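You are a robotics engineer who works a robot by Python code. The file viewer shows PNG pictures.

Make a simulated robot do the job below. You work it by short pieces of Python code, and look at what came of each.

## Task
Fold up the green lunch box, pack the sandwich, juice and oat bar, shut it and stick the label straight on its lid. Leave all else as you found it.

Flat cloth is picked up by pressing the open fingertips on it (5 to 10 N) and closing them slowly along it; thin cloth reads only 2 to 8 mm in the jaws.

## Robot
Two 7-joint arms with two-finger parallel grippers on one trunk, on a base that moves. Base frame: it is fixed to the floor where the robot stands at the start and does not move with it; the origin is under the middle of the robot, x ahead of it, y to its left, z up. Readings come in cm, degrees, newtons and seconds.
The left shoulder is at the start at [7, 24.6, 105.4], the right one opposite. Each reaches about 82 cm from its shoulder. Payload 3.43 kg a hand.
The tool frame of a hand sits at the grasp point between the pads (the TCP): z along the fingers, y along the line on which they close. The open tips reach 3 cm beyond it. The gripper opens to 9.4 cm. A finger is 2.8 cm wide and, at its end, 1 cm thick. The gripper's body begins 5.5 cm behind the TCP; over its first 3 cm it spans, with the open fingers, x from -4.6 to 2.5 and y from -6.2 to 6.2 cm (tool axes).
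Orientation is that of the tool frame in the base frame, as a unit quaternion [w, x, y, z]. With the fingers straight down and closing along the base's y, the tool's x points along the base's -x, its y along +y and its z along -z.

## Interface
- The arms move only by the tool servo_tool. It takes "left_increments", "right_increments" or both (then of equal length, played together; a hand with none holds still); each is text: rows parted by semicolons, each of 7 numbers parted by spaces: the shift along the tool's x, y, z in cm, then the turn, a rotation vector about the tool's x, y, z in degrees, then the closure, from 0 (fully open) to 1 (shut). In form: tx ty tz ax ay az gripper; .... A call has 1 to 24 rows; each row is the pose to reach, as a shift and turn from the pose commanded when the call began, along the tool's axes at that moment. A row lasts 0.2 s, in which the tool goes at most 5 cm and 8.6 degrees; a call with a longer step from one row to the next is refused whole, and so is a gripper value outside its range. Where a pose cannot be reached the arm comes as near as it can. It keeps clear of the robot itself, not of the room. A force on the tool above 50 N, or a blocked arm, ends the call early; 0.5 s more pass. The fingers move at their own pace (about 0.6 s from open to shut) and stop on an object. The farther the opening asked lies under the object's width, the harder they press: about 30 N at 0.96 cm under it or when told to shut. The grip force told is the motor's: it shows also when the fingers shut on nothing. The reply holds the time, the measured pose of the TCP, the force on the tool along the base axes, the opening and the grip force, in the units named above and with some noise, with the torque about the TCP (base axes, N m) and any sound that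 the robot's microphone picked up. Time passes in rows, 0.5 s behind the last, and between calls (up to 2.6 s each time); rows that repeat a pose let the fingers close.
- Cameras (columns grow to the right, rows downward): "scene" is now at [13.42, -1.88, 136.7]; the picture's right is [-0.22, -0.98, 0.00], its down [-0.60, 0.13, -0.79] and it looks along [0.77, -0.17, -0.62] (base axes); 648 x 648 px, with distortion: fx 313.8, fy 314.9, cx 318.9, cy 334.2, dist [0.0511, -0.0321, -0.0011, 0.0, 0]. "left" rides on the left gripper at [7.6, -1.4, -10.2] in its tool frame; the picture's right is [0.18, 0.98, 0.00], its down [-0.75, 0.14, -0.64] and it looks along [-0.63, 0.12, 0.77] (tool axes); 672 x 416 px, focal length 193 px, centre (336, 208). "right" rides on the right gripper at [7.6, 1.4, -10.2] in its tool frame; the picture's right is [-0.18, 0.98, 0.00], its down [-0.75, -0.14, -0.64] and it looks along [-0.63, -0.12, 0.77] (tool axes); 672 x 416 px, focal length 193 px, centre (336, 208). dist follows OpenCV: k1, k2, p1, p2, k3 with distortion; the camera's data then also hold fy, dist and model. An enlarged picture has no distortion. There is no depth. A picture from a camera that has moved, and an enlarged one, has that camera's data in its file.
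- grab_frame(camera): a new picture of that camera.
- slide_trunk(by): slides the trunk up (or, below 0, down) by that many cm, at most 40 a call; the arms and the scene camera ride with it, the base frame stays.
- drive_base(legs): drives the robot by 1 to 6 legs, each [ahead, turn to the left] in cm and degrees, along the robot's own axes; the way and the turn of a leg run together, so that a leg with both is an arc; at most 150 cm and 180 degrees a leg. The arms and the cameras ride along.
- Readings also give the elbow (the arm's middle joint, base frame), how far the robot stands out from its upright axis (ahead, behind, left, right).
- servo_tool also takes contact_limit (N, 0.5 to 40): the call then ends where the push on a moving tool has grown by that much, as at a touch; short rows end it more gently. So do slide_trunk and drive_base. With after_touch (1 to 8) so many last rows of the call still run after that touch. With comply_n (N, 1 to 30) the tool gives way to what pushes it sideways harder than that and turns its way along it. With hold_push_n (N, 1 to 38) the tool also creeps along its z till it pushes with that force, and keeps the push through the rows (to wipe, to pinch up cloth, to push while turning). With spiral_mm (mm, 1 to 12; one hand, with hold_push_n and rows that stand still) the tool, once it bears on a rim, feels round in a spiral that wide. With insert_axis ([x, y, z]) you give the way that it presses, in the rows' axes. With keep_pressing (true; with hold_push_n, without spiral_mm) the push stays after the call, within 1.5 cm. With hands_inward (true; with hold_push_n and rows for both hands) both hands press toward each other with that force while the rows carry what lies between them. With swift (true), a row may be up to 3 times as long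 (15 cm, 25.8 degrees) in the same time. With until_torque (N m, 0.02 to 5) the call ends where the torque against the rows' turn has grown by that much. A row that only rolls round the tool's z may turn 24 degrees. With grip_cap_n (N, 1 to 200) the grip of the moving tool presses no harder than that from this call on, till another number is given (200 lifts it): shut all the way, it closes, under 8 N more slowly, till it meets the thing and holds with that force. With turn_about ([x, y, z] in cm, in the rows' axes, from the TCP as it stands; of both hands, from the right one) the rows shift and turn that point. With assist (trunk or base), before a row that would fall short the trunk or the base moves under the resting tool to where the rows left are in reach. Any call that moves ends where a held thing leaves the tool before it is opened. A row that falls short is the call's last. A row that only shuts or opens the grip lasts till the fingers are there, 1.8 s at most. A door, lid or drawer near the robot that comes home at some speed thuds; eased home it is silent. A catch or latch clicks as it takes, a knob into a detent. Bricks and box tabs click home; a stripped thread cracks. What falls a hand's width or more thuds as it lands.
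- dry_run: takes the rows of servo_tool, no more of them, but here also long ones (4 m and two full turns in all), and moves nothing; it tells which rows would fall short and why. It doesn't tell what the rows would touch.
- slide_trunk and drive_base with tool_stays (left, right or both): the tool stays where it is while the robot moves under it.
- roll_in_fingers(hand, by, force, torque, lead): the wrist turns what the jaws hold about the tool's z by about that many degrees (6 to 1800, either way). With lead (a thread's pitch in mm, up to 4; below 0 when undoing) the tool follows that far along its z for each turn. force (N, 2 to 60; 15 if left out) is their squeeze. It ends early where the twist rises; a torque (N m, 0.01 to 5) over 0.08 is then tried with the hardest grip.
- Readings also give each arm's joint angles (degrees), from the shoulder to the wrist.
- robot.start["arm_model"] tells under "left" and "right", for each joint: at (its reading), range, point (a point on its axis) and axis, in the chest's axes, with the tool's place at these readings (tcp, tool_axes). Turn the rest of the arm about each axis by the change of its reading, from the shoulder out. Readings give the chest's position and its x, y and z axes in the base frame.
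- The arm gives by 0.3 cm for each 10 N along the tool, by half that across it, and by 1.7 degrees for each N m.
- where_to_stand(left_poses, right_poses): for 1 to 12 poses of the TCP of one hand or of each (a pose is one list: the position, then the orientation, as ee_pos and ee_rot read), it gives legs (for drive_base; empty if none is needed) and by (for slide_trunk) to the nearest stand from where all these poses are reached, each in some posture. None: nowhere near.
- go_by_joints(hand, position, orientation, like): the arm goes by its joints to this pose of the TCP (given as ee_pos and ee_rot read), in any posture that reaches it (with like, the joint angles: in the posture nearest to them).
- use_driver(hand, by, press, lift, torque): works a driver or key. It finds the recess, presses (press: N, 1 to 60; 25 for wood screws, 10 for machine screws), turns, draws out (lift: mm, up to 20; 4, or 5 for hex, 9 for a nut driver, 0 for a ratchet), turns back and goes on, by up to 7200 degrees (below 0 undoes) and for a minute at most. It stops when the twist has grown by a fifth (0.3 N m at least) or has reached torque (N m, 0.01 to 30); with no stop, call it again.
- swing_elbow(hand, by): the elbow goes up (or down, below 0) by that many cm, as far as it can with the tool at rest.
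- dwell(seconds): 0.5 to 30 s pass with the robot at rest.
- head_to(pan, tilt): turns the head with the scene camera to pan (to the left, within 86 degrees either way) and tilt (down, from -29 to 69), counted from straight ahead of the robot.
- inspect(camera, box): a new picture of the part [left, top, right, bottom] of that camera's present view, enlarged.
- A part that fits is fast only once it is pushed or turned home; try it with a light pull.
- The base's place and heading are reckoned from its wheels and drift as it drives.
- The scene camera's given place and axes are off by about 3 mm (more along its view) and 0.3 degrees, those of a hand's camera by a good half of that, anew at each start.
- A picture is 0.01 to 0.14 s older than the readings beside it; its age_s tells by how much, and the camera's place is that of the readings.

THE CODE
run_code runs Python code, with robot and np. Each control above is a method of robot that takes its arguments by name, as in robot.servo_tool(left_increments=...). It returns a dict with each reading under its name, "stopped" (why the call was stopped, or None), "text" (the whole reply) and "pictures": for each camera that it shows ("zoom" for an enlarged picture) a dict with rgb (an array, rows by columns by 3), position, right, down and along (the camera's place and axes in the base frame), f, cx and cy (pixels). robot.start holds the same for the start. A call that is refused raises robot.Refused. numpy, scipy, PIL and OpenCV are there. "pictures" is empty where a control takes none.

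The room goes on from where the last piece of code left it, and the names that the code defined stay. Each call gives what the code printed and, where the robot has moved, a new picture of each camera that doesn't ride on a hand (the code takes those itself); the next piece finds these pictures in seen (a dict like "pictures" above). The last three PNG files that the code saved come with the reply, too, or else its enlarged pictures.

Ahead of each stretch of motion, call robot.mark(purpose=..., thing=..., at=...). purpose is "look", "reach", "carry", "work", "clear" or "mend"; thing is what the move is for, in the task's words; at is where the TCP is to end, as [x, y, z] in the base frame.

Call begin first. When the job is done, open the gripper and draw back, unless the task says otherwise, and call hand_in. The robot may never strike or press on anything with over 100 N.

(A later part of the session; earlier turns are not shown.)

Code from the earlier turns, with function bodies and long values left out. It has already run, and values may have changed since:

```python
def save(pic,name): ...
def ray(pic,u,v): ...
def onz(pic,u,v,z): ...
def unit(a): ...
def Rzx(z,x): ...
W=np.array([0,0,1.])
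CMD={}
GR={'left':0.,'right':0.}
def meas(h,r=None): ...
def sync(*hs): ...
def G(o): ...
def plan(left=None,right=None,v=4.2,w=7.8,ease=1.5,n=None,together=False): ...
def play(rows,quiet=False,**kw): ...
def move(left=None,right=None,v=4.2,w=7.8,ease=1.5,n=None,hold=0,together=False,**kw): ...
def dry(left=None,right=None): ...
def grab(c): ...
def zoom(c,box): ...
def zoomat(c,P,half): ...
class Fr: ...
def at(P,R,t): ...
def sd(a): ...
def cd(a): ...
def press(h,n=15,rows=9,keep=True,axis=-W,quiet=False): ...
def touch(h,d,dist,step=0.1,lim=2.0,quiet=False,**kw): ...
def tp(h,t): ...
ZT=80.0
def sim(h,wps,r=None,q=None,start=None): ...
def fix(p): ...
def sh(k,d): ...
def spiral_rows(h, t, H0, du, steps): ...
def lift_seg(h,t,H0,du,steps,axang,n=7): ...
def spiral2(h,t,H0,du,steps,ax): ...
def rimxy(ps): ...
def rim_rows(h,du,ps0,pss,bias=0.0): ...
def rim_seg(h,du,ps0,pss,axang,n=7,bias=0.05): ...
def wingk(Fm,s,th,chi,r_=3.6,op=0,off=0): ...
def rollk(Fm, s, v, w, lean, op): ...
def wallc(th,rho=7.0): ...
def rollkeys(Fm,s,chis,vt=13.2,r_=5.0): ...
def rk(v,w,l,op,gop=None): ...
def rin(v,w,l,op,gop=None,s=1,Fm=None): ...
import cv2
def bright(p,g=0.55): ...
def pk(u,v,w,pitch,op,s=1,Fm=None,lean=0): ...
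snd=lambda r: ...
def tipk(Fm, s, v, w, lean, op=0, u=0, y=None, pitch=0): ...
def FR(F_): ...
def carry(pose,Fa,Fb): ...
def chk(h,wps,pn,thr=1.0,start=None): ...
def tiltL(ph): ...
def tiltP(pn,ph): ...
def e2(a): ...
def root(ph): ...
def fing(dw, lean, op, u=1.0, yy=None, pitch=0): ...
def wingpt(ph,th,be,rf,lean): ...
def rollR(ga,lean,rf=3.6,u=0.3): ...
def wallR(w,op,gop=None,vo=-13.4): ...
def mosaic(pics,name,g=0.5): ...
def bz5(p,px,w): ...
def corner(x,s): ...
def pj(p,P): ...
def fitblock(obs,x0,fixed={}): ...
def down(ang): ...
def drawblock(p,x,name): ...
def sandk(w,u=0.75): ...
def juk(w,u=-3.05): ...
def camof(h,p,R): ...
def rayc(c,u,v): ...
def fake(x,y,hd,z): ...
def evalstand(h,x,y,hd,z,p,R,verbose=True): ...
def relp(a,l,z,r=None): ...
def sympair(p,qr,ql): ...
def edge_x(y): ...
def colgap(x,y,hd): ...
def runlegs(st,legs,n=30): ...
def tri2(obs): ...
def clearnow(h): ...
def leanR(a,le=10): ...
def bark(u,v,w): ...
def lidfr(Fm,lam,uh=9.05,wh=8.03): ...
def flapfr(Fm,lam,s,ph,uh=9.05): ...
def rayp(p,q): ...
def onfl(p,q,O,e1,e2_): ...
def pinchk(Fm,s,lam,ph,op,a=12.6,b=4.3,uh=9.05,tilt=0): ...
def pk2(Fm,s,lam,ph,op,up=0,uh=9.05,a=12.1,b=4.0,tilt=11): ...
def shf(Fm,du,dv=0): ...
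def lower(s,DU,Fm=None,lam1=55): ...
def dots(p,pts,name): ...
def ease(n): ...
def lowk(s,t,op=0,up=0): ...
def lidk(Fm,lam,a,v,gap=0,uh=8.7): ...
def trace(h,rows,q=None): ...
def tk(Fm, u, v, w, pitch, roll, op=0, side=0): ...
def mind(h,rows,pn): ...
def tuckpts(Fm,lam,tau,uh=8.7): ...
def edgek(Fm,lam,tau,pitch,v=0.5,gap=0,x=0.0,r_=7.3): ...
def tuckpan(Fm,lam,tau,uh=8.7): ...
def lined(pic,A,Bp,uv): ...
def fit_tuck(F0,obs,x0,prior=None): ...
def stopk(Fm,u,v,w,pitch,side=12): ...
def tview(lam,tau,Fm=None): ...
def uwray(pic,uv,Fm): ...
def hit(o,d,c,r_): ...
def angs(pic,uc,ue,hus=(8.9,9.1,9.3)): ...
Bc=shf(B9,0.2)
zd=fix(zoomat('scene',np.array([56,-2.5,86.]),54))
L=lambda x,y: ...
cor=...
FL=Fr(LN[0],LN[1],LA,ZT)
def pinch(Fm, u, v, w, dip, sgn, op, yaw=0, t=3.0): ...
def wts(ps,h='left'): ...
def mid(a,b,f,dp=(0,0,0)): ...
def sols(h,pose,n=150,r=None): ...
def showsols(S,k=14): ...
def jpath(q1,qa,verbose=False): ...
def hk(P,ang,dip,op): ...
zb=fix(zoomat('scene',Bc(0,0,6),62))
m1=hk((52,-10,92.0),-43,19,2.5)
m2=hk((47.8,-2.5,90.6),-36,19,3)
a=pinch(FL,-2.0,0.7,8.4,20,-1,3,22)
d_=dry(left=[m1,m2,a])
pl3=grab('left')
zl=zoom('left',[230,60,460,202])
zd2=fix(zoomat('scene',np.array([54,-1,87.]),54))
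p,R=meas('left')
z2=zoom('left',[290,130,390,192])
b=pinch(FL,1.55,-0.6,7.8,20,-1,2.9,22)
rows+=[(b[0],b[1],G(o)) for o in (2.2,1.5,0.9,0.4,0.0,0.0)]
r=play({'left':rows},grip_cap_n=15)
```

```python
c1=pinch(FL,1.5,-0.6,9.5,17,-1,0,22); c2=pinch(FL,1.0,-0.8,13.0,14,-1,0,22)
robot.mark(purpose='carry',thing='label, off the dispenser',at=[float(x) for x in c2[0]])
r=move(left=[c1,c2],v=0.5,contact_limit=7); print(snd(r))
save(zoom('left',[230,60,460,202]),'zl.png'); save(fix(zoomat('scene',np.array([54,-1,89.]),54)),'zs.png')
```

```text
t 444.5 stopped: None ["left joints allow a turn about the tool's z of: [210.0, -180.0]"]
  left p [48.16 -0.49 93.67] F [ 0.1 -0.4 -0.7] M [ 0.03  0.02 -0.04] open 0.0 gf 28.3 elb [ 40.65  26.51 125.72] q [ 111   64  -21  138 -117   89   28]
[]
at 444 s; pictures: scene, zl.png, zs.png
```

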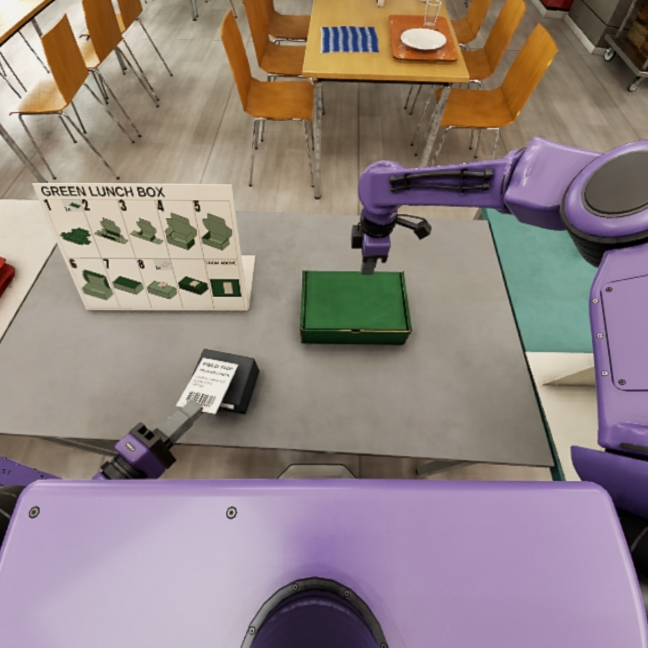

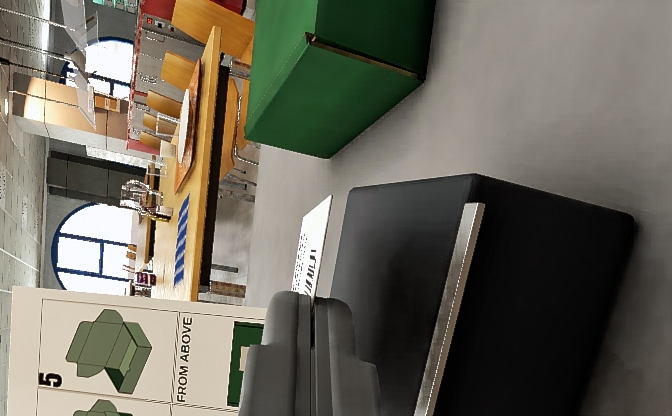

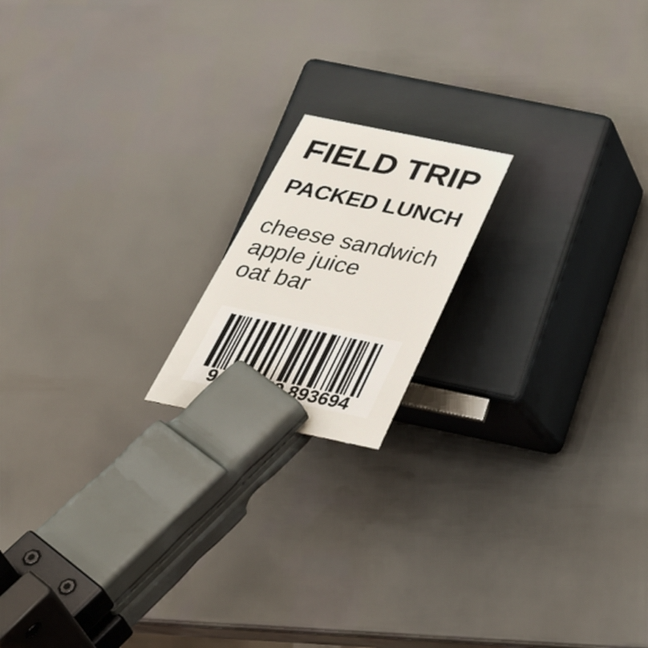

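```python
zq=fix(zoomat('scene',np.array([54,-1,89.]),54)); p,R=meas('left')
def onplane(pic,uv,p,n):
    o,d=ray(pic,*uv); return o+d*((p-o)@n)/(d@n)
LC={k:R.T@(onplane(zq,uv,p,R[:,1])-p) for k,uv in (('farL',(304,114)),('farR',(513,155)),('nearR',(381,449)),('nearL',(145,400)))}
for k in LC: print(k,np.round(LC[k],2))
lc=np.mean(list(LC.values()),0); lu=unit(LC['farL']+LC['farR']-LC['nearL']-LC['nearR']); lv=unit(LC['farL']+LC['nearL']-LC['farR']-LC['nearR'])
print('centre',lc,'ang u',np.degrees(np.arctan2(lu[0],lu[2])),'ang v',np.degrees(np.arctan2(lv[0],lv[2]))+90,'len',np.linalg.norm(LC['farL']-LC['nearL']),np.linalg.norm(LC['farR']-LC['nearR']),'wid',np.linalg.norm(LC['farL']-LC['farR']),np.linalg.norm(LC['nearL']-LC['nearR']))
zl=zoom('left',[290,100,420,180]); dots(zl,[p+R@(LC[k]+[0,-0.3,0]) for k in LC],'zl.png'); dots(zq,[p+R@np.array([x,-0.9,3]) for x in (-1.15,1.15)]+[p+R@LC[k] for k in LC],'zs.png')
# lid corners in the earlier picture
for k,uv,z_ in (('rearL',(79,151),88.05),('rearR',(562,157),88.05),('frontR',(599,458),87.7),('frontL',(69,451),87.7),('wallL',(51,459),88.05),('wallR',(617,466),88.05)):
    print(k,np.round(Bc.inv(onz(zb,*uv,z_)),2))
```

```text
farL [-7.84  0.   11.04]
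farR [-0.67 -0.   13.95]
nearR [3.74 0.   3.31]
nearL [-3.45  0.    0.35]
centre [-2.05  0.    7.16] ang u -22.439425130860432 ang v -22.212229032420765 len 11.553840330519293 11.518955854689766 wid 7.731519788429049 7.777343705082602
rearL [ 8.72 11.82  8.05]
rearR [  8.47 -12.01   8.05]
frontR [ -8.27 -11.82   7.7 ]
frontL [-8.03 11.9   7.7 ]
wallL [-8.64 12.68  8.05]
wallR [ -8.87 -12.46   8.05]
at 444 s; pictures: zl.png, zs.png
```

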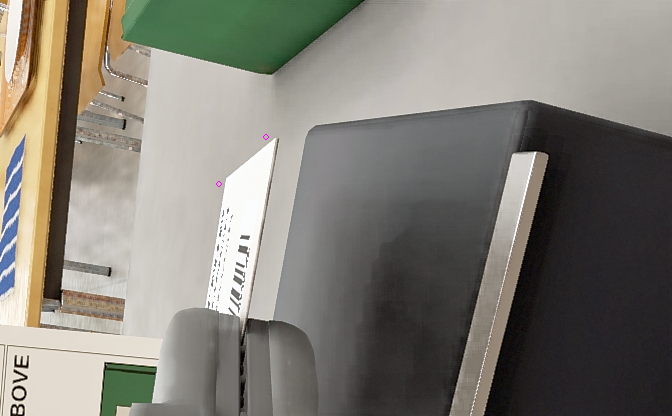

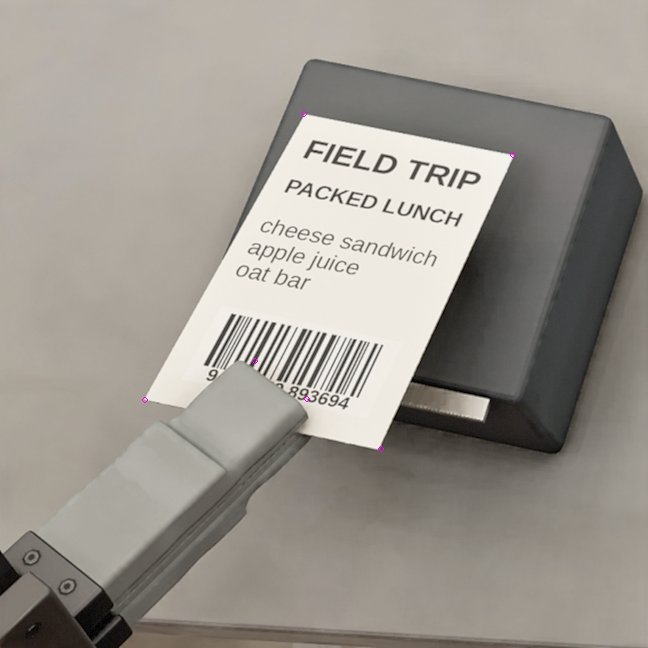

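```python
BL=Fr(*Bc(0.22,-0.03,0)[:2],Bc.ang-0.58,ZT)
LYAW=22.3; LFAR=(LC['farL']+LC['farR'])/2
def labk(Fm,u,v,w,dip,op=0):
    _,R_,g=pinch(Fm,0,0,0,dip,-1,op,LYAW); return (at(Fm(u,v,w),R_,LFAR),R_,g)
t1=hk((55.5,-17.5,94.2),-29,12,0); t2=labk(BL,0.5,0.5,11.2,10); t3=labk(BL,5.6,-1.9,9.4,10)
print(t1[0],t2[0],t3[0],BL.inv(t3[0]+3*t3[1][:,2]))
d_=dry(left=[t1,t2,t3,labk(BL,5.6,-1.9,7.8,10),labk(BL,0,-1.9,9.5,10,1)]); sim('left',[t1,t2,t3])
if 'every row' in d_['text']:
    robot.mark(purpose='carry',thing='label, to the lid of the lunch box',at=[float(x) for x in labk(BL,5.6,-1.9,8.1,10)[0]])
    r=move(left=[t1,t2,t3],v=3.0); print(snd(r))
    zb2=fix(zoomat('scene',BL(-1,-1,8),56)); save(zb2,'zs.png'); save(grab('right'),'zr.png'); save(zoom('left',[230,60,460,202]),'zl.png')
```

```text
[ 52.93 -16.08  94.82] [ 66.78 -31.35  93.49] [ 71.92 -33.66  91.69] [-4.64 -2.24 11.21]
every row is in reach
left p [ 52.93 -16.08  94.82] err 0.02 q [ 67  49  39 140 -88  95  -7] elb [ 46.78  21.04 114.11] wr [36.68 -7.07 98.77] (np.float64(10.5), 'hand', 'disp1')
left p [ 66.78 -31.35  93.49] err 0.00 q [ 63  16  64 108 -61  95  -6] elb [ 54.25   6.01 109.79] wr [ 49.34 -24.45  96.54] (np.float64(12.1), 'hand', 'disp1')
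left p [ 71.92 -33.66  91.69] err 0.00 q [ 62  11  66  95 -55  85   1] elb [ 54.68   3.34 109.61] wr [ 54.48 -26.76  94.74] (np.float64(15.2), 'fore', 'disp1')
t 448.1 stopped: None ["left joints allow a turn about the tool's z of: [210.0, -210.0]"]
  left p [ 71.82 -33.65  91.84] F [ 0.6 -0.7  0.1] M [ 0.   -0.05  0.01] open 0.0 gf 28.4 elb [ 54.71   3.24 109.53] q [ 63  11  65  95 -55  86   1]
[]
at 448 s; pictures: scene, zs.png, zr.png, zl.png
```

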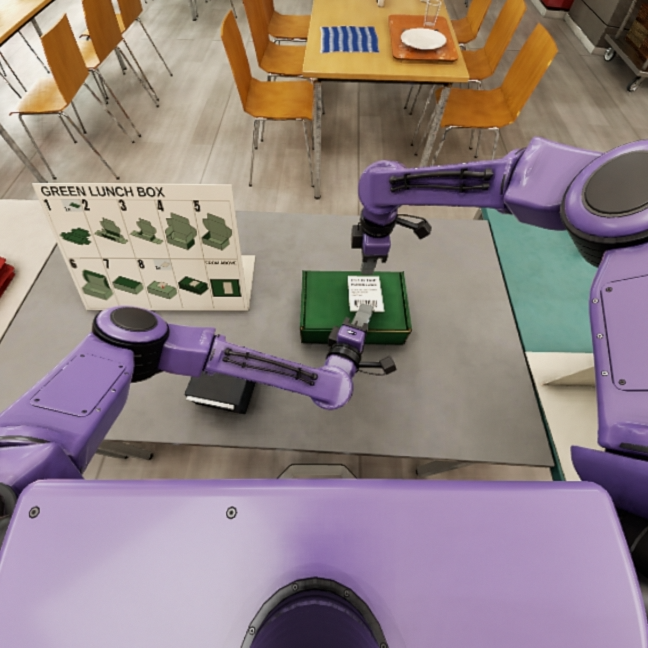

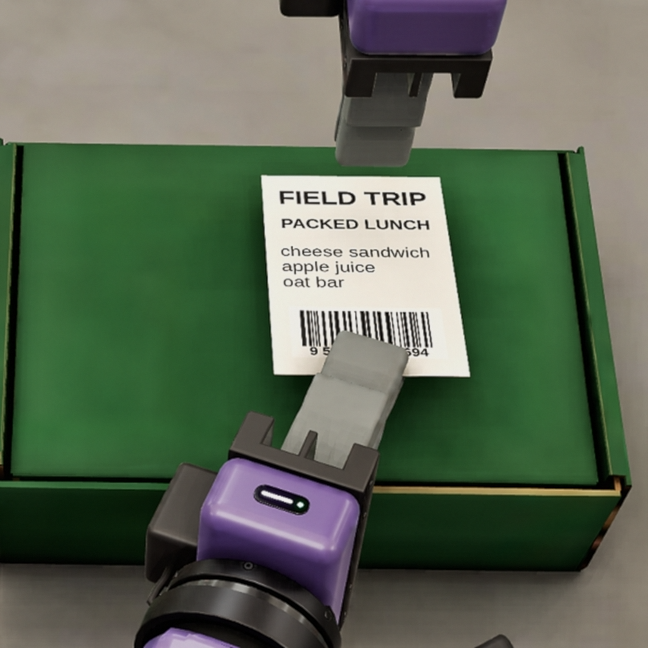

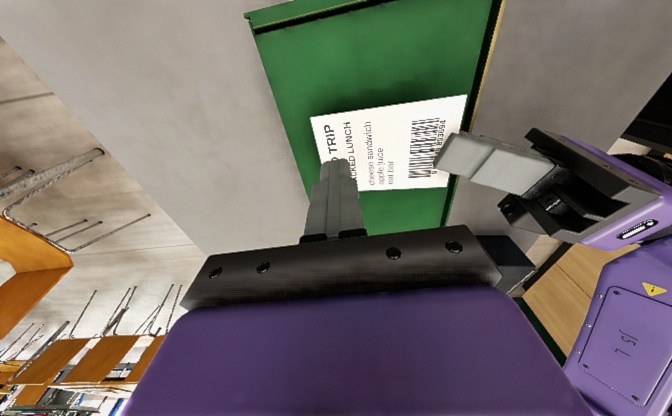

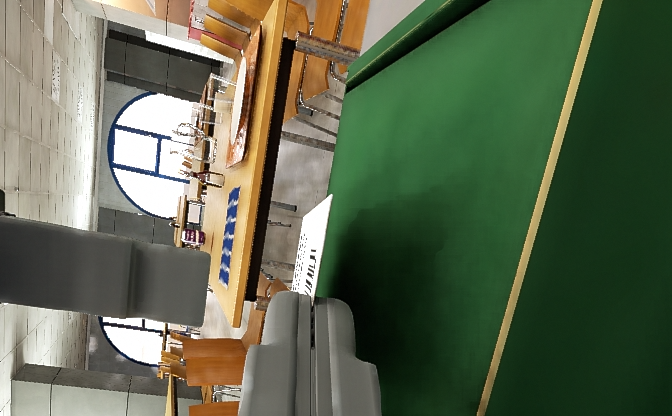

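```python
p,R=meas('left')
Q={k:BL.inv(onplane(zb2,uv,p,R[:,1])) for k,uv in (('farL',(261.5,175)),('farR',(440.5,177)),('nearR',(470.5,376.5)),('nearL',(274,374)))}
for k in Q: print(k,np.round(Q[k],2))
def angs4(Q):
    u=Q['farL']+Q['farR']-Q['nearL']-Q['nearR']; v=Q['farL']+Q['nearL']-Q['farR']-Q['nearR']
    print('centre',np.round(np.mean(list(Q.values()),0),2),'yaw long %.2f cross %.2f'%(np.degrees(np.arctan2(u[1],u[0])),np.degrees(np.arctan2(-v[0],v[1]))))
angs4(Q)
Ld={k:BL.inv(onz(zb2,*uv,z_)) for k,uv,z_ in (('farL',(23,144),88.05),('farR',(558,151),88.05),('nearR',(598,484),87.7),('nearL',(13,476),87.7))}
for k in Ld: print(k,np.round(Ld[k],2))
angs4(Ld)
pr=grab('right'); 
for k,uv in (('farR',(310,117)),('nearR',(467,95))): print(k,np.round(BL.inv(tri2([(pr,uv),(zb2,{'farR':(440.5,177),'nearR':(470.5,376.5)}[k])])),2))
print('hinge R',np.round(BL.inv(tri2([(pr,(254,35)),(zb2,(558,151))])),2))
```

```text
farL [5.61 1.52 9.57]
farR [ 5.6  -6.19  9.6 ]
nearR [-5.77 -6.19 11.56]
nearL [-5.75  1.51 11.53]
centre [-0.08 -2.34 10.57] yaw long 0.01 cross -0.11
farL [ 8.39 11.96  8.05]
farR [  8.36 -11.89   8.05]
nearR [ -8.37 -11.83   7.7 ]
nearL [-8.36 11.83  7.7 ]
centre [0.   0.02 7.88] yaw long 0.13 cross -0.06
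farR [ 5.28 -6.03 10.07]
nearR [-5.88 -6.02 11.83]
hinge R [  8.04 -11.65   8.5 ]
at 448 s; pictures: none, as the robot has not moved
```

```python
def fing(u,v,w): 
    R_=Rzx(-W,-BL.v); return (at(BL(u,v,w),R_,[0,0,3]),R_,1.0)
t4=labk(BL,5.7,-1.55,7.95,10)
robot.mark(purpose='carry',thing='label, onto the lid of the lunch box',at=[float(x) for x in t4[0]])
r=move(left=[labk(BL,5.7,-1.55,8.7,10),t4],right=[fing(4.2,-2.0,10.6),fing(4.2,-2.0,9.6)],v=0.7,together=True,contact_limit=3); print(snd(r))
robot.mark(purpose='work',thing='far end of the label, pin it to the lid',at=[float(x) for x in fing(4.2,-2,8.4)[0]])
r=touch('right',-W,1.8,step=0.15,lim=3.5); print(snd(r),r['left_force'],r['left_moment'],r['left_opening'],BL.inv(tp('right',[0,0,3])),BL.inv(tp('left',[0,0,3])))
zb2=fix(zoomat('scene',BL(-1,-1,8),56)); save(zb2,'zs.png'); save(grab('right'),'zr.png'); save(zoom('left',[260,90,420,189]),'zl.png')
```

```text
t 450.5 stopped: None ["left joints allow a turn about the tool's z of: [210.0, -200.0]", "right joints allow a turn about the tool's z of: [240.0, -150.0]"]
  left p [ 71.89 -33.39  90.3 ] F [ 0.1 -1.  -0.6] M [-0.01  0.02  0.01] open 0.0 gf 27.7 elb [ 54.63   3.06 109.52] q [ 62  10  64  93 -56  85   4]
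  right p [ 83.44 -34.38  92.63] F [-0.5  0.2  0.2] M [0.02 0.01 0.03] open 0.0 gf 17.0 elb [ 60.17 -50.97 128.85] q [104   9  40  66 -34 -66 -33]
[]
t 453.0 stopped: stopped in row 10 (right hand): the force on the tool changed by as much as was asked; the commanded pose now lies on the row's line, as far along as the tool got ["right joints allow a turn about the tool's z of: [240.0, -150.0]", "stopped in row 10 (right hand): the force on the tool changed by as much as was asked; the commanded pose now lies on the row's line, as far along as the tool got"]
  right p [ 83.42 -34.19  91.3 ] F [-0.8 -0.7  2. ] M [-0.03 -0.03  0.  ] open 0.0 gf 17.1 elb [ 60.02 -50.72 128.13] q [102   8  39  65 -34 -65 -34]
["stopped in row 10 (right hand): the force on the tool changed by as much as was asked; the commanded pose now lies on the row's line, as far along as the tool got"] [0.0, -0.2, 0.8] [0.03, 0.01, -0.01] 0.0 [ 4.11 -1.82  8.3 ] [-4.66 -1.93  9.79]
at 453 s; pictures: scene, zs.png, zr.png, zl.png
```

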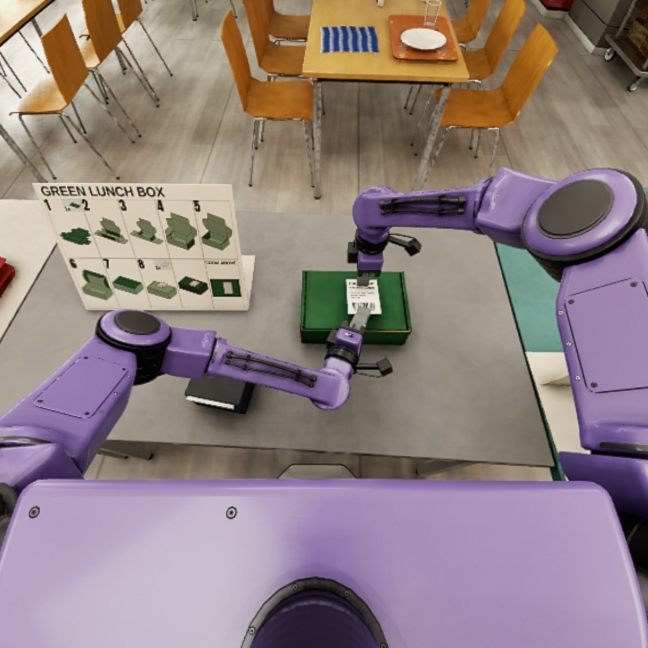

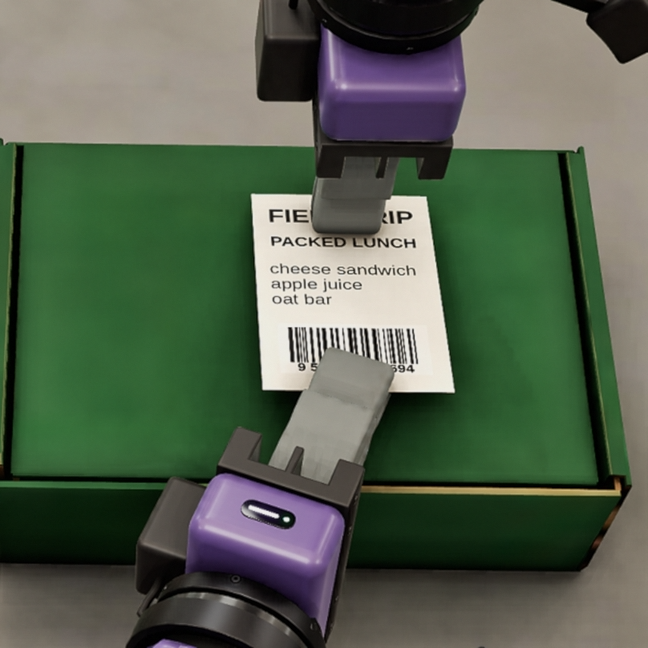

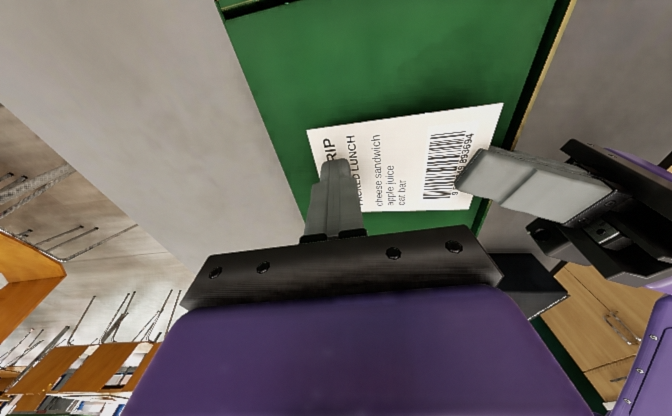

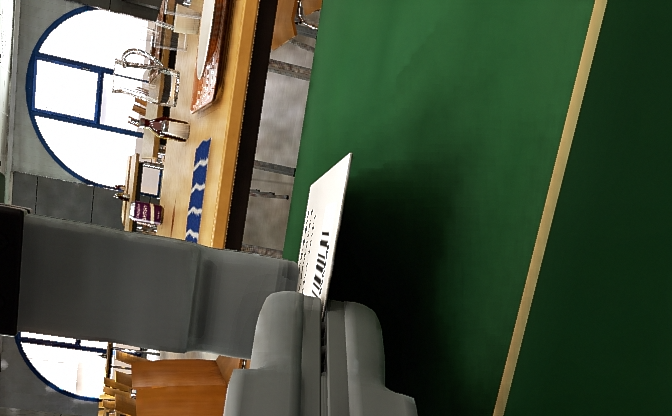

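```python
r=press('right',5,rows=4); print(snd(r),BL.inv(tp('right',[0,0,3])))
p,R=CMD['left']
robot.mark(purpose='clear',thing='label',at=[float(x) for x in p+BL.d(-7,1,2.5)])
rows=[(p+W*0.08,R,G(0.45)),(p+W*0.2,R,G(0.9)),(p+W*0.22,R,G(0.9)),(p+W*0.22,R,G(0.9))]
rows+=[(p+BL.d(-d,dv,h_),R,G(0.9)) for d,dv,h_ in ((0.25,0,0.22),(0.7,0,0.2),(1.2,0,0.17),(1.8,0,0.15),(2.5,0,0.2),(3.5,0.1,0.5),(5,0.5,1.2),(6.3,0.85,2.0),(7,1,2.5))]
r=play({'left':rows}); print(snd(r),r['right_force'],BL.inv(tp('right',[0,0,3])))
zb2=fix(zoomat('scene',BL(-1,-1,8),56)); save(zb2,'zs.png'); save(grab('right'),'zr.png'); save(zoom('left',[260,90,420,189]),'zl.png')
```

```text
t 454.0 stopped: None ["right joints allow a turn about the tool's z of: [240.0, -150.0]"]
  right p [ 83.42 -34.19  91.27] F [-1.3  0.5  4.1] M [-0.01  0.07 -0.02] open 0.0 gf 17.4 elb [ 60.01 -50.87 128.03] q [102   8  39  64 -34 -64 -34]
[] [ 4.11 -1.82  8.27]
t 457.4 stopped: None ["left joints allow a turn about the tool's z of: [200.0, -190.0]"]
  left p [ 65.03 -32.59  92.86] F [-0.4 -0.1  0.4] M [-0.02 -0.01  0.  ] open 0.83 gf 0.0 elb [ 54.26   4.41 109.31] q [ 61  13  62 107 -63  99  -7]
[] [-0.6, 0.1, 4.6] [ 4.09 -1.93  8.08]
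at 457 s; pictures: scene, zs.png, zr.png, zl.png
```

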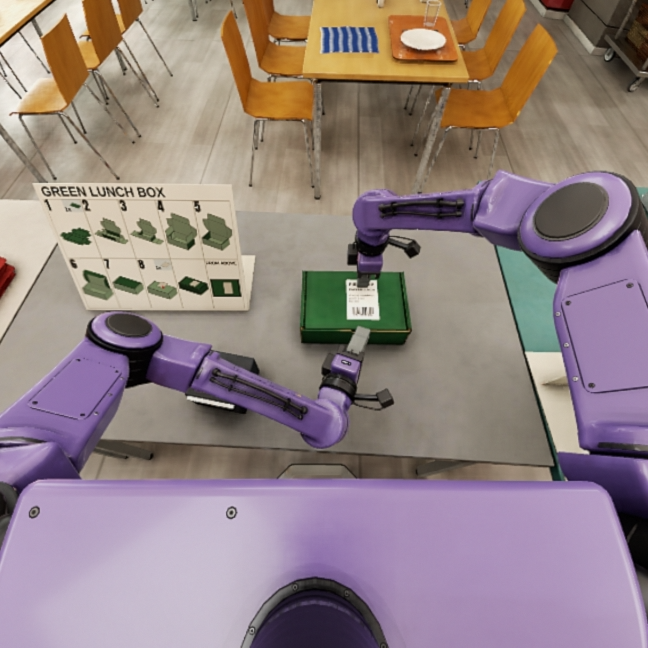

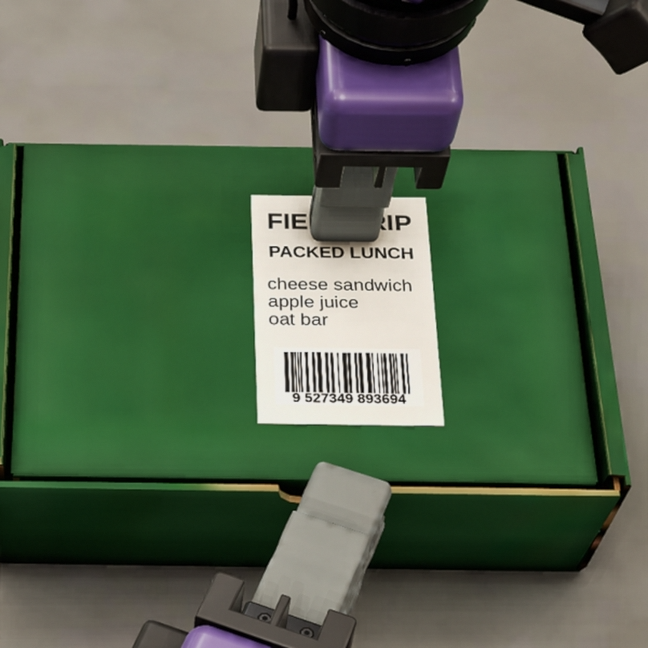

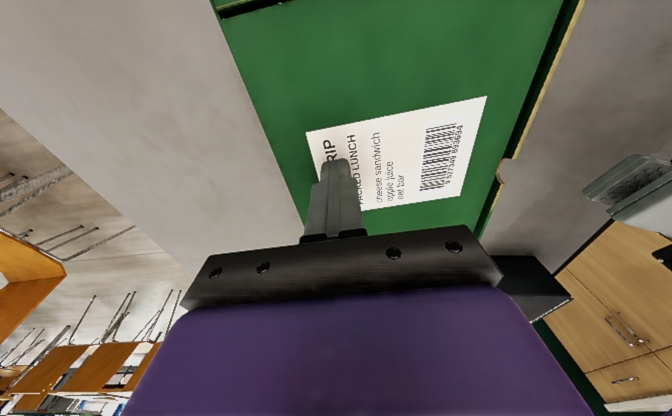

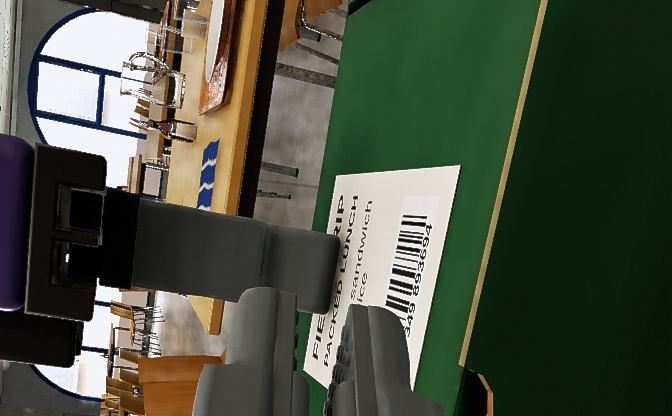

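```python
sync('right')
robot.mark(purpose='work',thing='label, press it on',at=[float(x) for x in fing(4.1,-1.9,8.0)[0]])
r=press('right',12,rows=5,keep=False); print(snd(r),BL.inv(tp('right',[0,0,3])))
p,R=CMD['right']; pL,RL=CMD['left']
LB=(pL+BL.d(-3.5,3.0,3.5),RL,G(9.4))
robot.mark(purpose='work',thing='label, press it on',at=[float(x) for x in fing(0,-1.9,7.9)[0]])
r=move(right=[(p+W*1.2+BL.d(-0.2,0,0),R,1.0),(p+W*1.4+BL.d(-2.2,0,0),R,1.0),(p+W*0.9+BL.d(-4.1,0,0),R,1.0)],left=[LB],v=1.5); sync('right'); print(snd(r),BL.inv(tp('right',[0,0,3])))
r=press('right',12,rows=6,keep=False); print(snd(r),BL.inv(tp('right',[0,0,3])))
p,R=CMD['right']
robot.mark(purpose='work',thing='label, press it on',at=[float(x) for x in fing(-4.1,-1.9,7.8)[0]])
r=move(right=[(p+W*1.2+BL.d(-0.2,0,0),R,1.0),(p+W*1.4+BL.d(-2.2,0,0),R,1.0),(p+W*0.8+BL.d(-4.1,0,0),R,1.0)],v=1.5); sync('right'); print(snd(r),BL.inv(tp('right',[0,0,3])))
r=press('right',12,rows=6,keep=False); print(snd(r),BL.inv(tp('right',[0,0,3])))
zb2=fix(zoomat('scene',BL(-1,-1,8),56)); save(zb2,'zs.png'); save(grab('right'),'zr.png'); save(zoom('left',[230,60,460,202]),'zl.png')
```

```text
t 458.5 stopped: None ["right joints allow a turn about the tool's z of: [240.0, -150.0]"]
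  right p [ 83.39 -34.3   91.05] F [-1.4 -1.  12.1] M [-0.02  0.02  0.01] open 0.0 gf 17.6 elb [ 60.1  -50.77 127.77] q [102   8  39  64 -34 -64 -34]
[] [ 4.09 -1.94  8.05]
t 460.4 stopped: None ["left joints allow a turn about the tool's z of: [190.0, -200.0]", "right joints allow a turn about the tool's z of: [210.0, -160.0]"]
  left p [ 61.3  -29.54  96.39] F [ 0.  -0.6  0.9] M [-0.02  0.01 -0.03] open 9.42 gf 0.0 elb [ 54.38   7.3  110.08] q [ 64  19  61 121 -68 108 -15]
  right p [ 79.51 -34.41  91.44] F [0.8 0.4 0.5] M [0.01 0.01 0.03] open 0.0 gf 18.1 elb [ 59.35 -51.89 131.21] q [108  10  36  78 -38 -57 -29]
[] [ 0.2  -1.98  8.44]
t 461.7 stopped: None ["right joints allow a turn about the tool's z of: [210.0, -160.0]"]
  right p [ 79.4 -34.4  90.9] F [-1.1 -1.  12.8] M [-0.03 -0.02  0.  ] open 0.0 gf 17.3 elb [ 59.92 -51.73 130.56] q [108  10  36  77 -38 -57 -30]
[] [ 0.11 -1.96  7.9 ]
t 463.4 stopped: None ["right joints allow a turn about the tool's z of: [180.0, -160.0]"]
  right p [ 75.44 -34.45  91.19] F [ 0.1  0.  -0.3] M [-0.03 -0.01  0.02] open 0.0 gf 17.7 elb [ 58.73 -52.38 133.53] q [114  10  33  90 -41 -50 -25]
[] [-3.86 -1.94  8.19]
t 464.7 stopped: None ["right joints allow a turn about the tool's z of: [180.0, -160.0]"]
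  right p [ 75.2  -34.45  90.78] F [-1.3 -1.7 12.2] M [-0.06 -0.03 -0.02] open 0.0 gf 17.9 elb [ 58.93 -51.82 133.05] q [113  10  32  89 -42 -50 -25]
[] [-4.09 -1.95  7.78]
at 465 s; pictures: scene, zs.png, zr.png, zl.png
```

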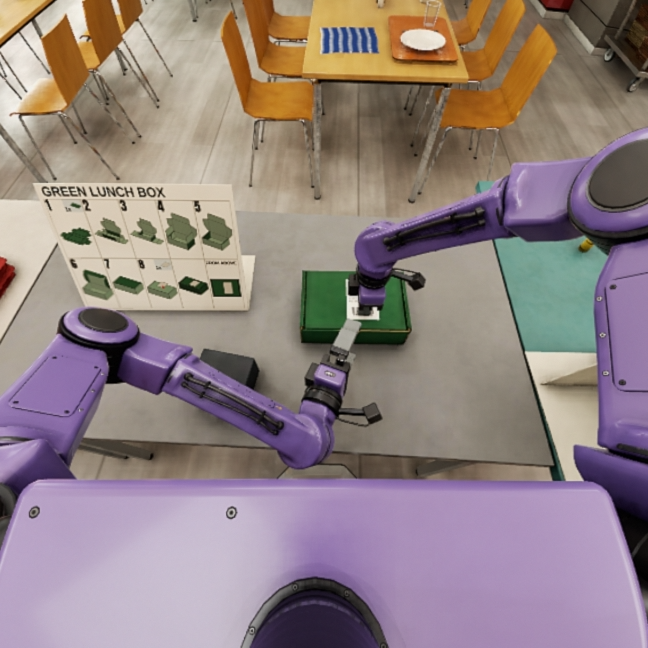

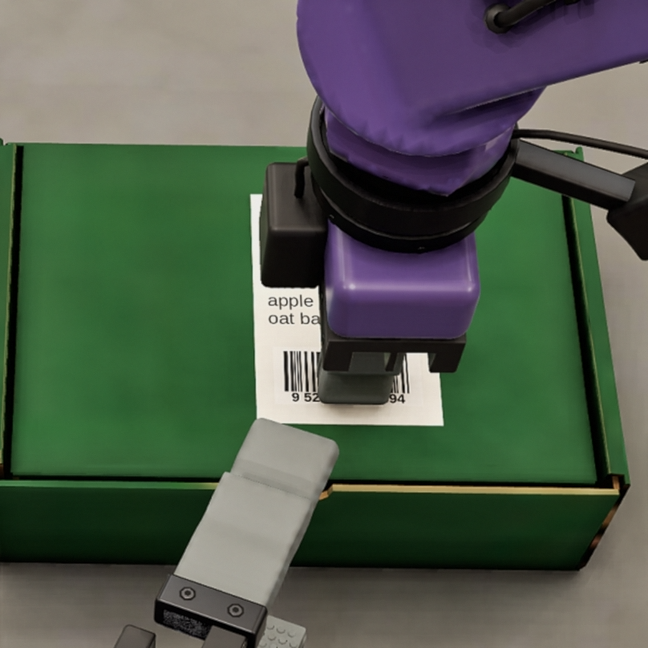

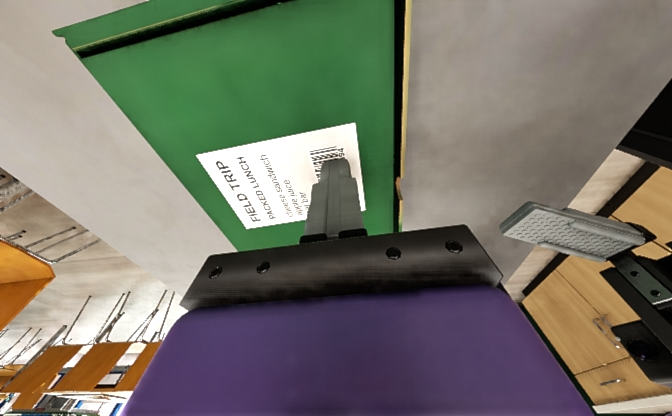

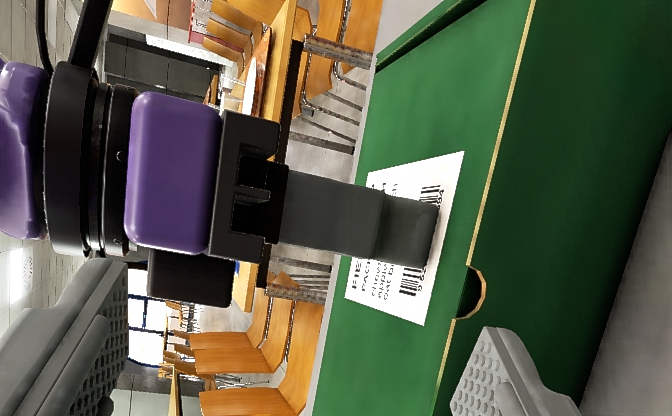

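```python
def fing2(u,v,w,op):
    R_=Rzx(unit(BL.d(sd(1.9),0,-cd(1.9))),-BL.v); return (at(BL(u,v,w),R_,[0,0,3]),R_,G(op))
p,R=CMD['right']
robot.mark(purpose='work',thing='label, press its corners on',at=[float(x) for x in fing2(0,0.5,7.9,8)[0]])
r=move(right=[(p+W*1.4,R,1.0),fing2(-2,-0.8,9.8,5),fing2(0,0.5,9.4,8),fing2(0,0.5,8.6,8)],v=1.2); sync('right'); print(snd(r),BL.inv(tp('right',[0,0,3])))
r=press('right',14,rows=6,keep=False); print(snd(r),BL.inv(tp('right',[0,0,3])))
p,R=CMD['right']; g=GR['right']
robot.mark(purpose='work',thing='label, press its corners on',at=[float(x) for x in fing2(0,-4.4,7.9,8)[0]])
r=move(right=[(p+W*1.3+BL.d(0,-0.2,0),R,g),(p+W*1.5+BL.d(0,-2.5,0),R,g),(p+W*0.9+BL.d(0,-4.8,0),R,g)],v=1.5); sync('right'); print(snd(r),BL.inv(tp('right',[0,0,3])))
r=press('right',14,rows=6,keep=False); print(snd(r),BL.inv(tp('right',[0,0,3])))
p,R=CMD['right']
RE=(p+np.array([-14.,-12,14]),R,G(9.4))
robot.mark(purpose='clear',thing='lunch box',at=[float(x) for x in RE[0]])
pL,RL=CMD['left']; LE=(pL+np.array([-4.,4,2.5]),RL,G(9.4))
wr=[(p+W*3.5,R,g),(p+np.array([-4,-3.5,9]),R,G(9.4)),RE]
d_=dry(right=wr); d2=dry(left=[LE])
r=move(right=wr,v=3.0); sync('right'); print(snd(r))
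zb3=fix(zoomat('scene',BL(-1,0,7),60)); save(zb3,'zs.png'); save(grab('right'),'zr.png'); save(grab('left'),'zl.png')
```

```text
t 466.8 stopped: None ["right joints allow a turn about the tool's z of: [180.0, -160.0]"]
  right p [ 79.25 -31.97  91.17] F [-0.1  0.7 -0.4] M [0.02 0.   0.06] open 8.01 gf 0.0 elb [ 59.56 -49.66 131.22] q [109   6  35  77 -37 -55 -28]
[] [0.07 0.46 8.17]
t 468.1 stopped: None ["right joints allow a turn about the tool's z of: [180.0, -160.0]"]
  right p [ 79.35 -31.98  90.85] F [-1.  -1.9 13.6] M [-0.05  0.11 -0.04] open 8.01 gf 0.0 elb [ 59.61 -49.61 131.08] q [108   5  35  77 -37 -54 -28]
[] [0.17 0.45 7.85]
!! off right 0.63 0.1
t 469.8 stopped: None ["right joints allow a turn about the tool's z of: [220.0, -160.0]"]
  right p [ 79.28 -36.94  91.16] F [0.  0.3 1. ] M [ 0.01 -0.02  0.01] open 8.01 gf 0.1 elb [ 59.27 -53.01 132.17] q [111  12  32  82 -39 -52 -32]
[] [ 0.01 -4.5   8.16]
t 471.1 stopped: None ["right joints allow a turn about the tool's z of: [210.0, -160.0]"]
  right p [ 79.41 -36.97  90.86] F [-0.3 -2.7 14.5] M [0.01 0.15 0.04] open 8.01 gf 0.0 elb [ 59.34 -53.13 131.81] q [110  12  32  81 -39 -52 -32]
[] [ 0.15 -4.53  7.86]
every row is in reach
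every row is in reach
!! off right 0.68 0.4
t 473.8 stopped: None ["right joints allow a turn about the tool's z of: [240.0, -160.0]"]
  right p [ 65.39 -48.82 104.2 ] F [-0.4  0.9  1.1] M [ 0.02  0.   -0.01] open 9.39 gf 0.0 elb [ 44.62 -66.1  143.86] q [154  37  15 127 -44 -56 -29]
[]
at 474 s; pictures: scene, zs.png, zr.png, zl.png
```

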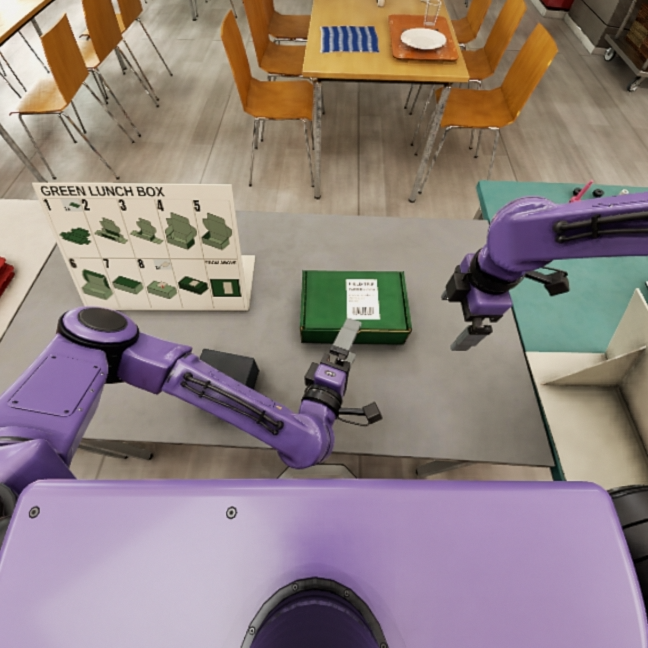

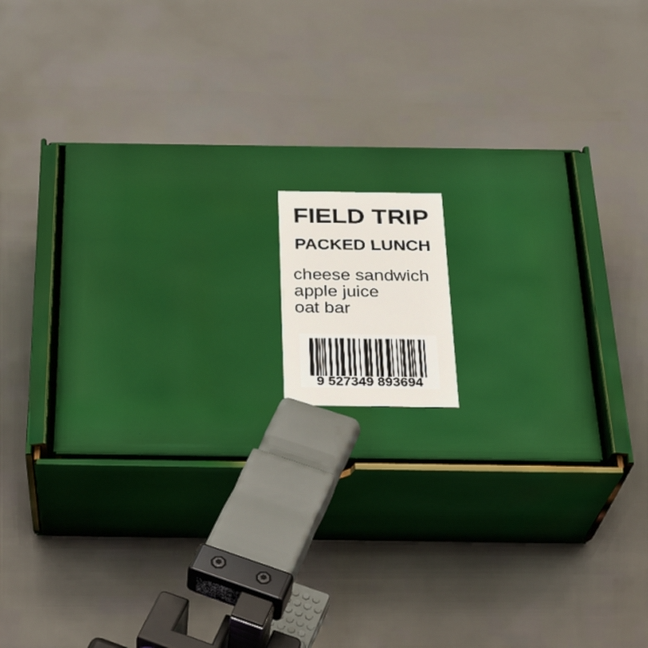

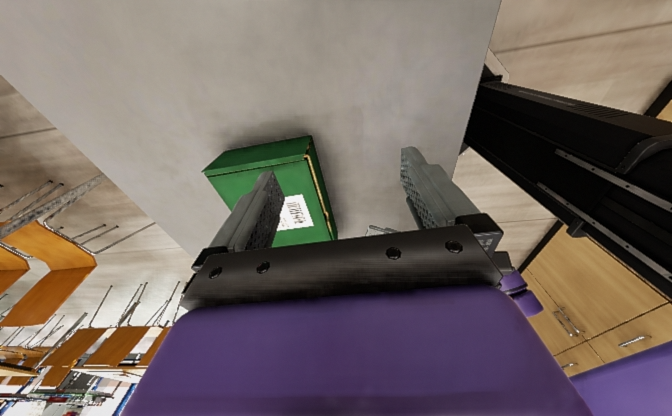

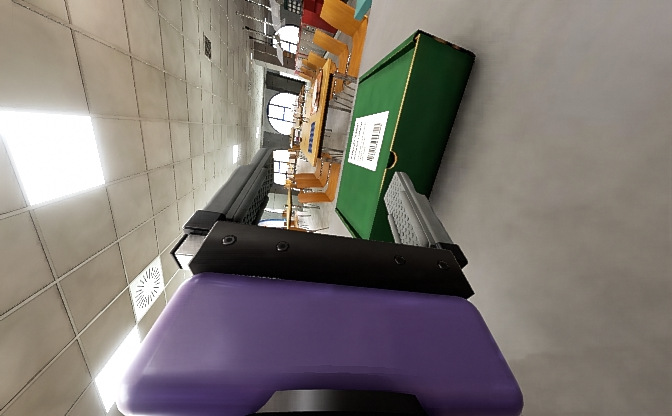

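```python
LE=(pL+np.array([-5.,5,3.5]),RL,G(9.4)); d2=dry(left=[LE])
if 'every row' not in d2['text']: LE=(pL+np.array([-4.,4,2.5]),RL,G(9.4))
robot.mark(purpose='clear',thing='lunch box',at=[float(x) for x in LE[0]])
r=move(left=[LE],v=2.5); print(snd(r))
zb3=fix(zoomat('scene',BL(-1,0,7),60)); save(zb3,'zs.png')
save(bright(zoomat('left',BL(-4,0,6),110),0.7),'zl.png'); save(bright(zoomat('right',BL(0,-8,5),70),0.7),'zr.png')
g_=np.asarray(zb3['rgb']).astype(float).min(2); m=(g_>120).astype(np.uint8); m=cv2.morphologyEx(m,cv2.MORPH_CLOSE,np.ones((9,9),np.uint8))
cs,_=cv2.findContours(m,cv2.RETR_EXTERNAL,cv2.CHAIN_APPROX_NONE); c0=pj(zb3,BL(0,-1.9,8)); cc=[c for c in cs if cv2.pointPolygonTest(c,(float(c0[0]),float(c0[1])),False)>0][0]
pts=np.array([BL.inv(onz(zb3,x,y,87.92))[:2] for x,y in cc[:,0]],np.float32); print(cv2.minAreaRect(pts))
```

```text
every row is in reach
t 475.3 stopped: None ["left joints allow a turn about the tool's z of: [190.0, -200.0]"]
  left p [ 56.49 -24.56  99.67] F [-0.6  1.  -0.4] M [ 0.02  0.04 -0.01] open 9.42 gf 0.1 elb [ 52.74  11.91 110.82] q [ 64  28  57 137 -78 116 -24]
[]
((0.02164936065673828, -1.9727351665496826), (7.71998405456543, 11.747101783752441), 89.77874755859375)
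at 475 s; pictures: scene, zs.png, zl.png, zr.png
```

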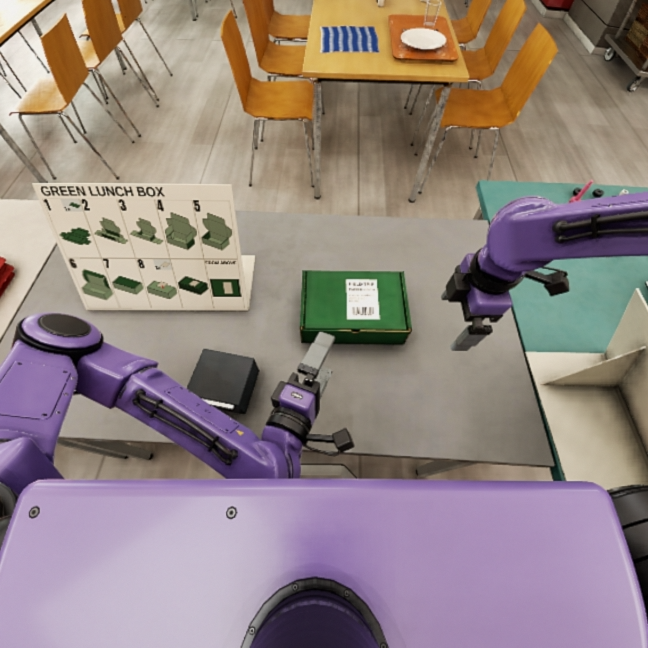

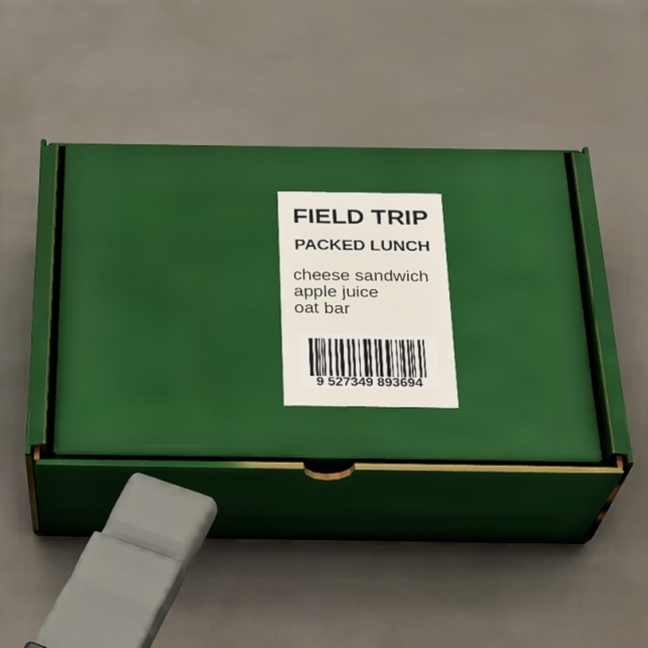

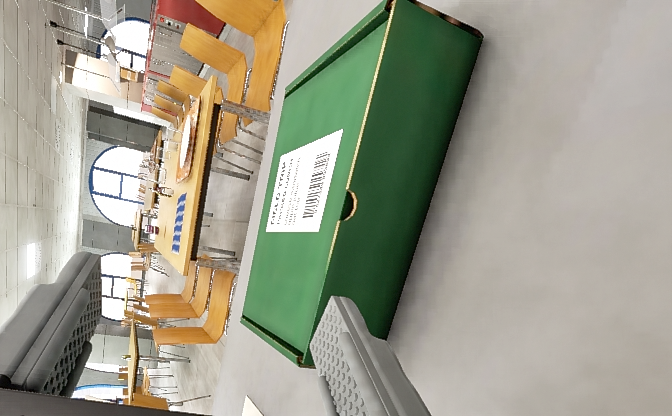

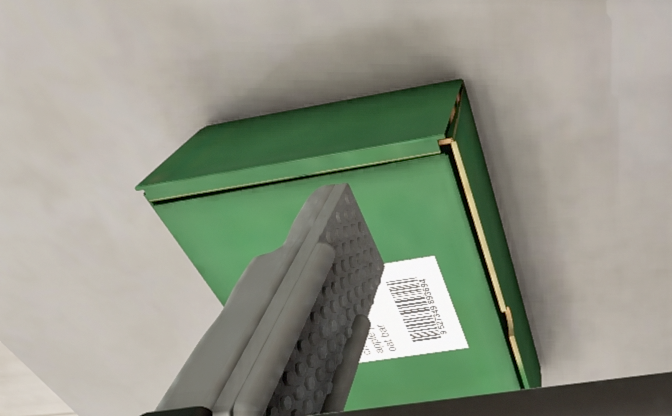

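Request:
hand_in()

```text
Handed in.
```

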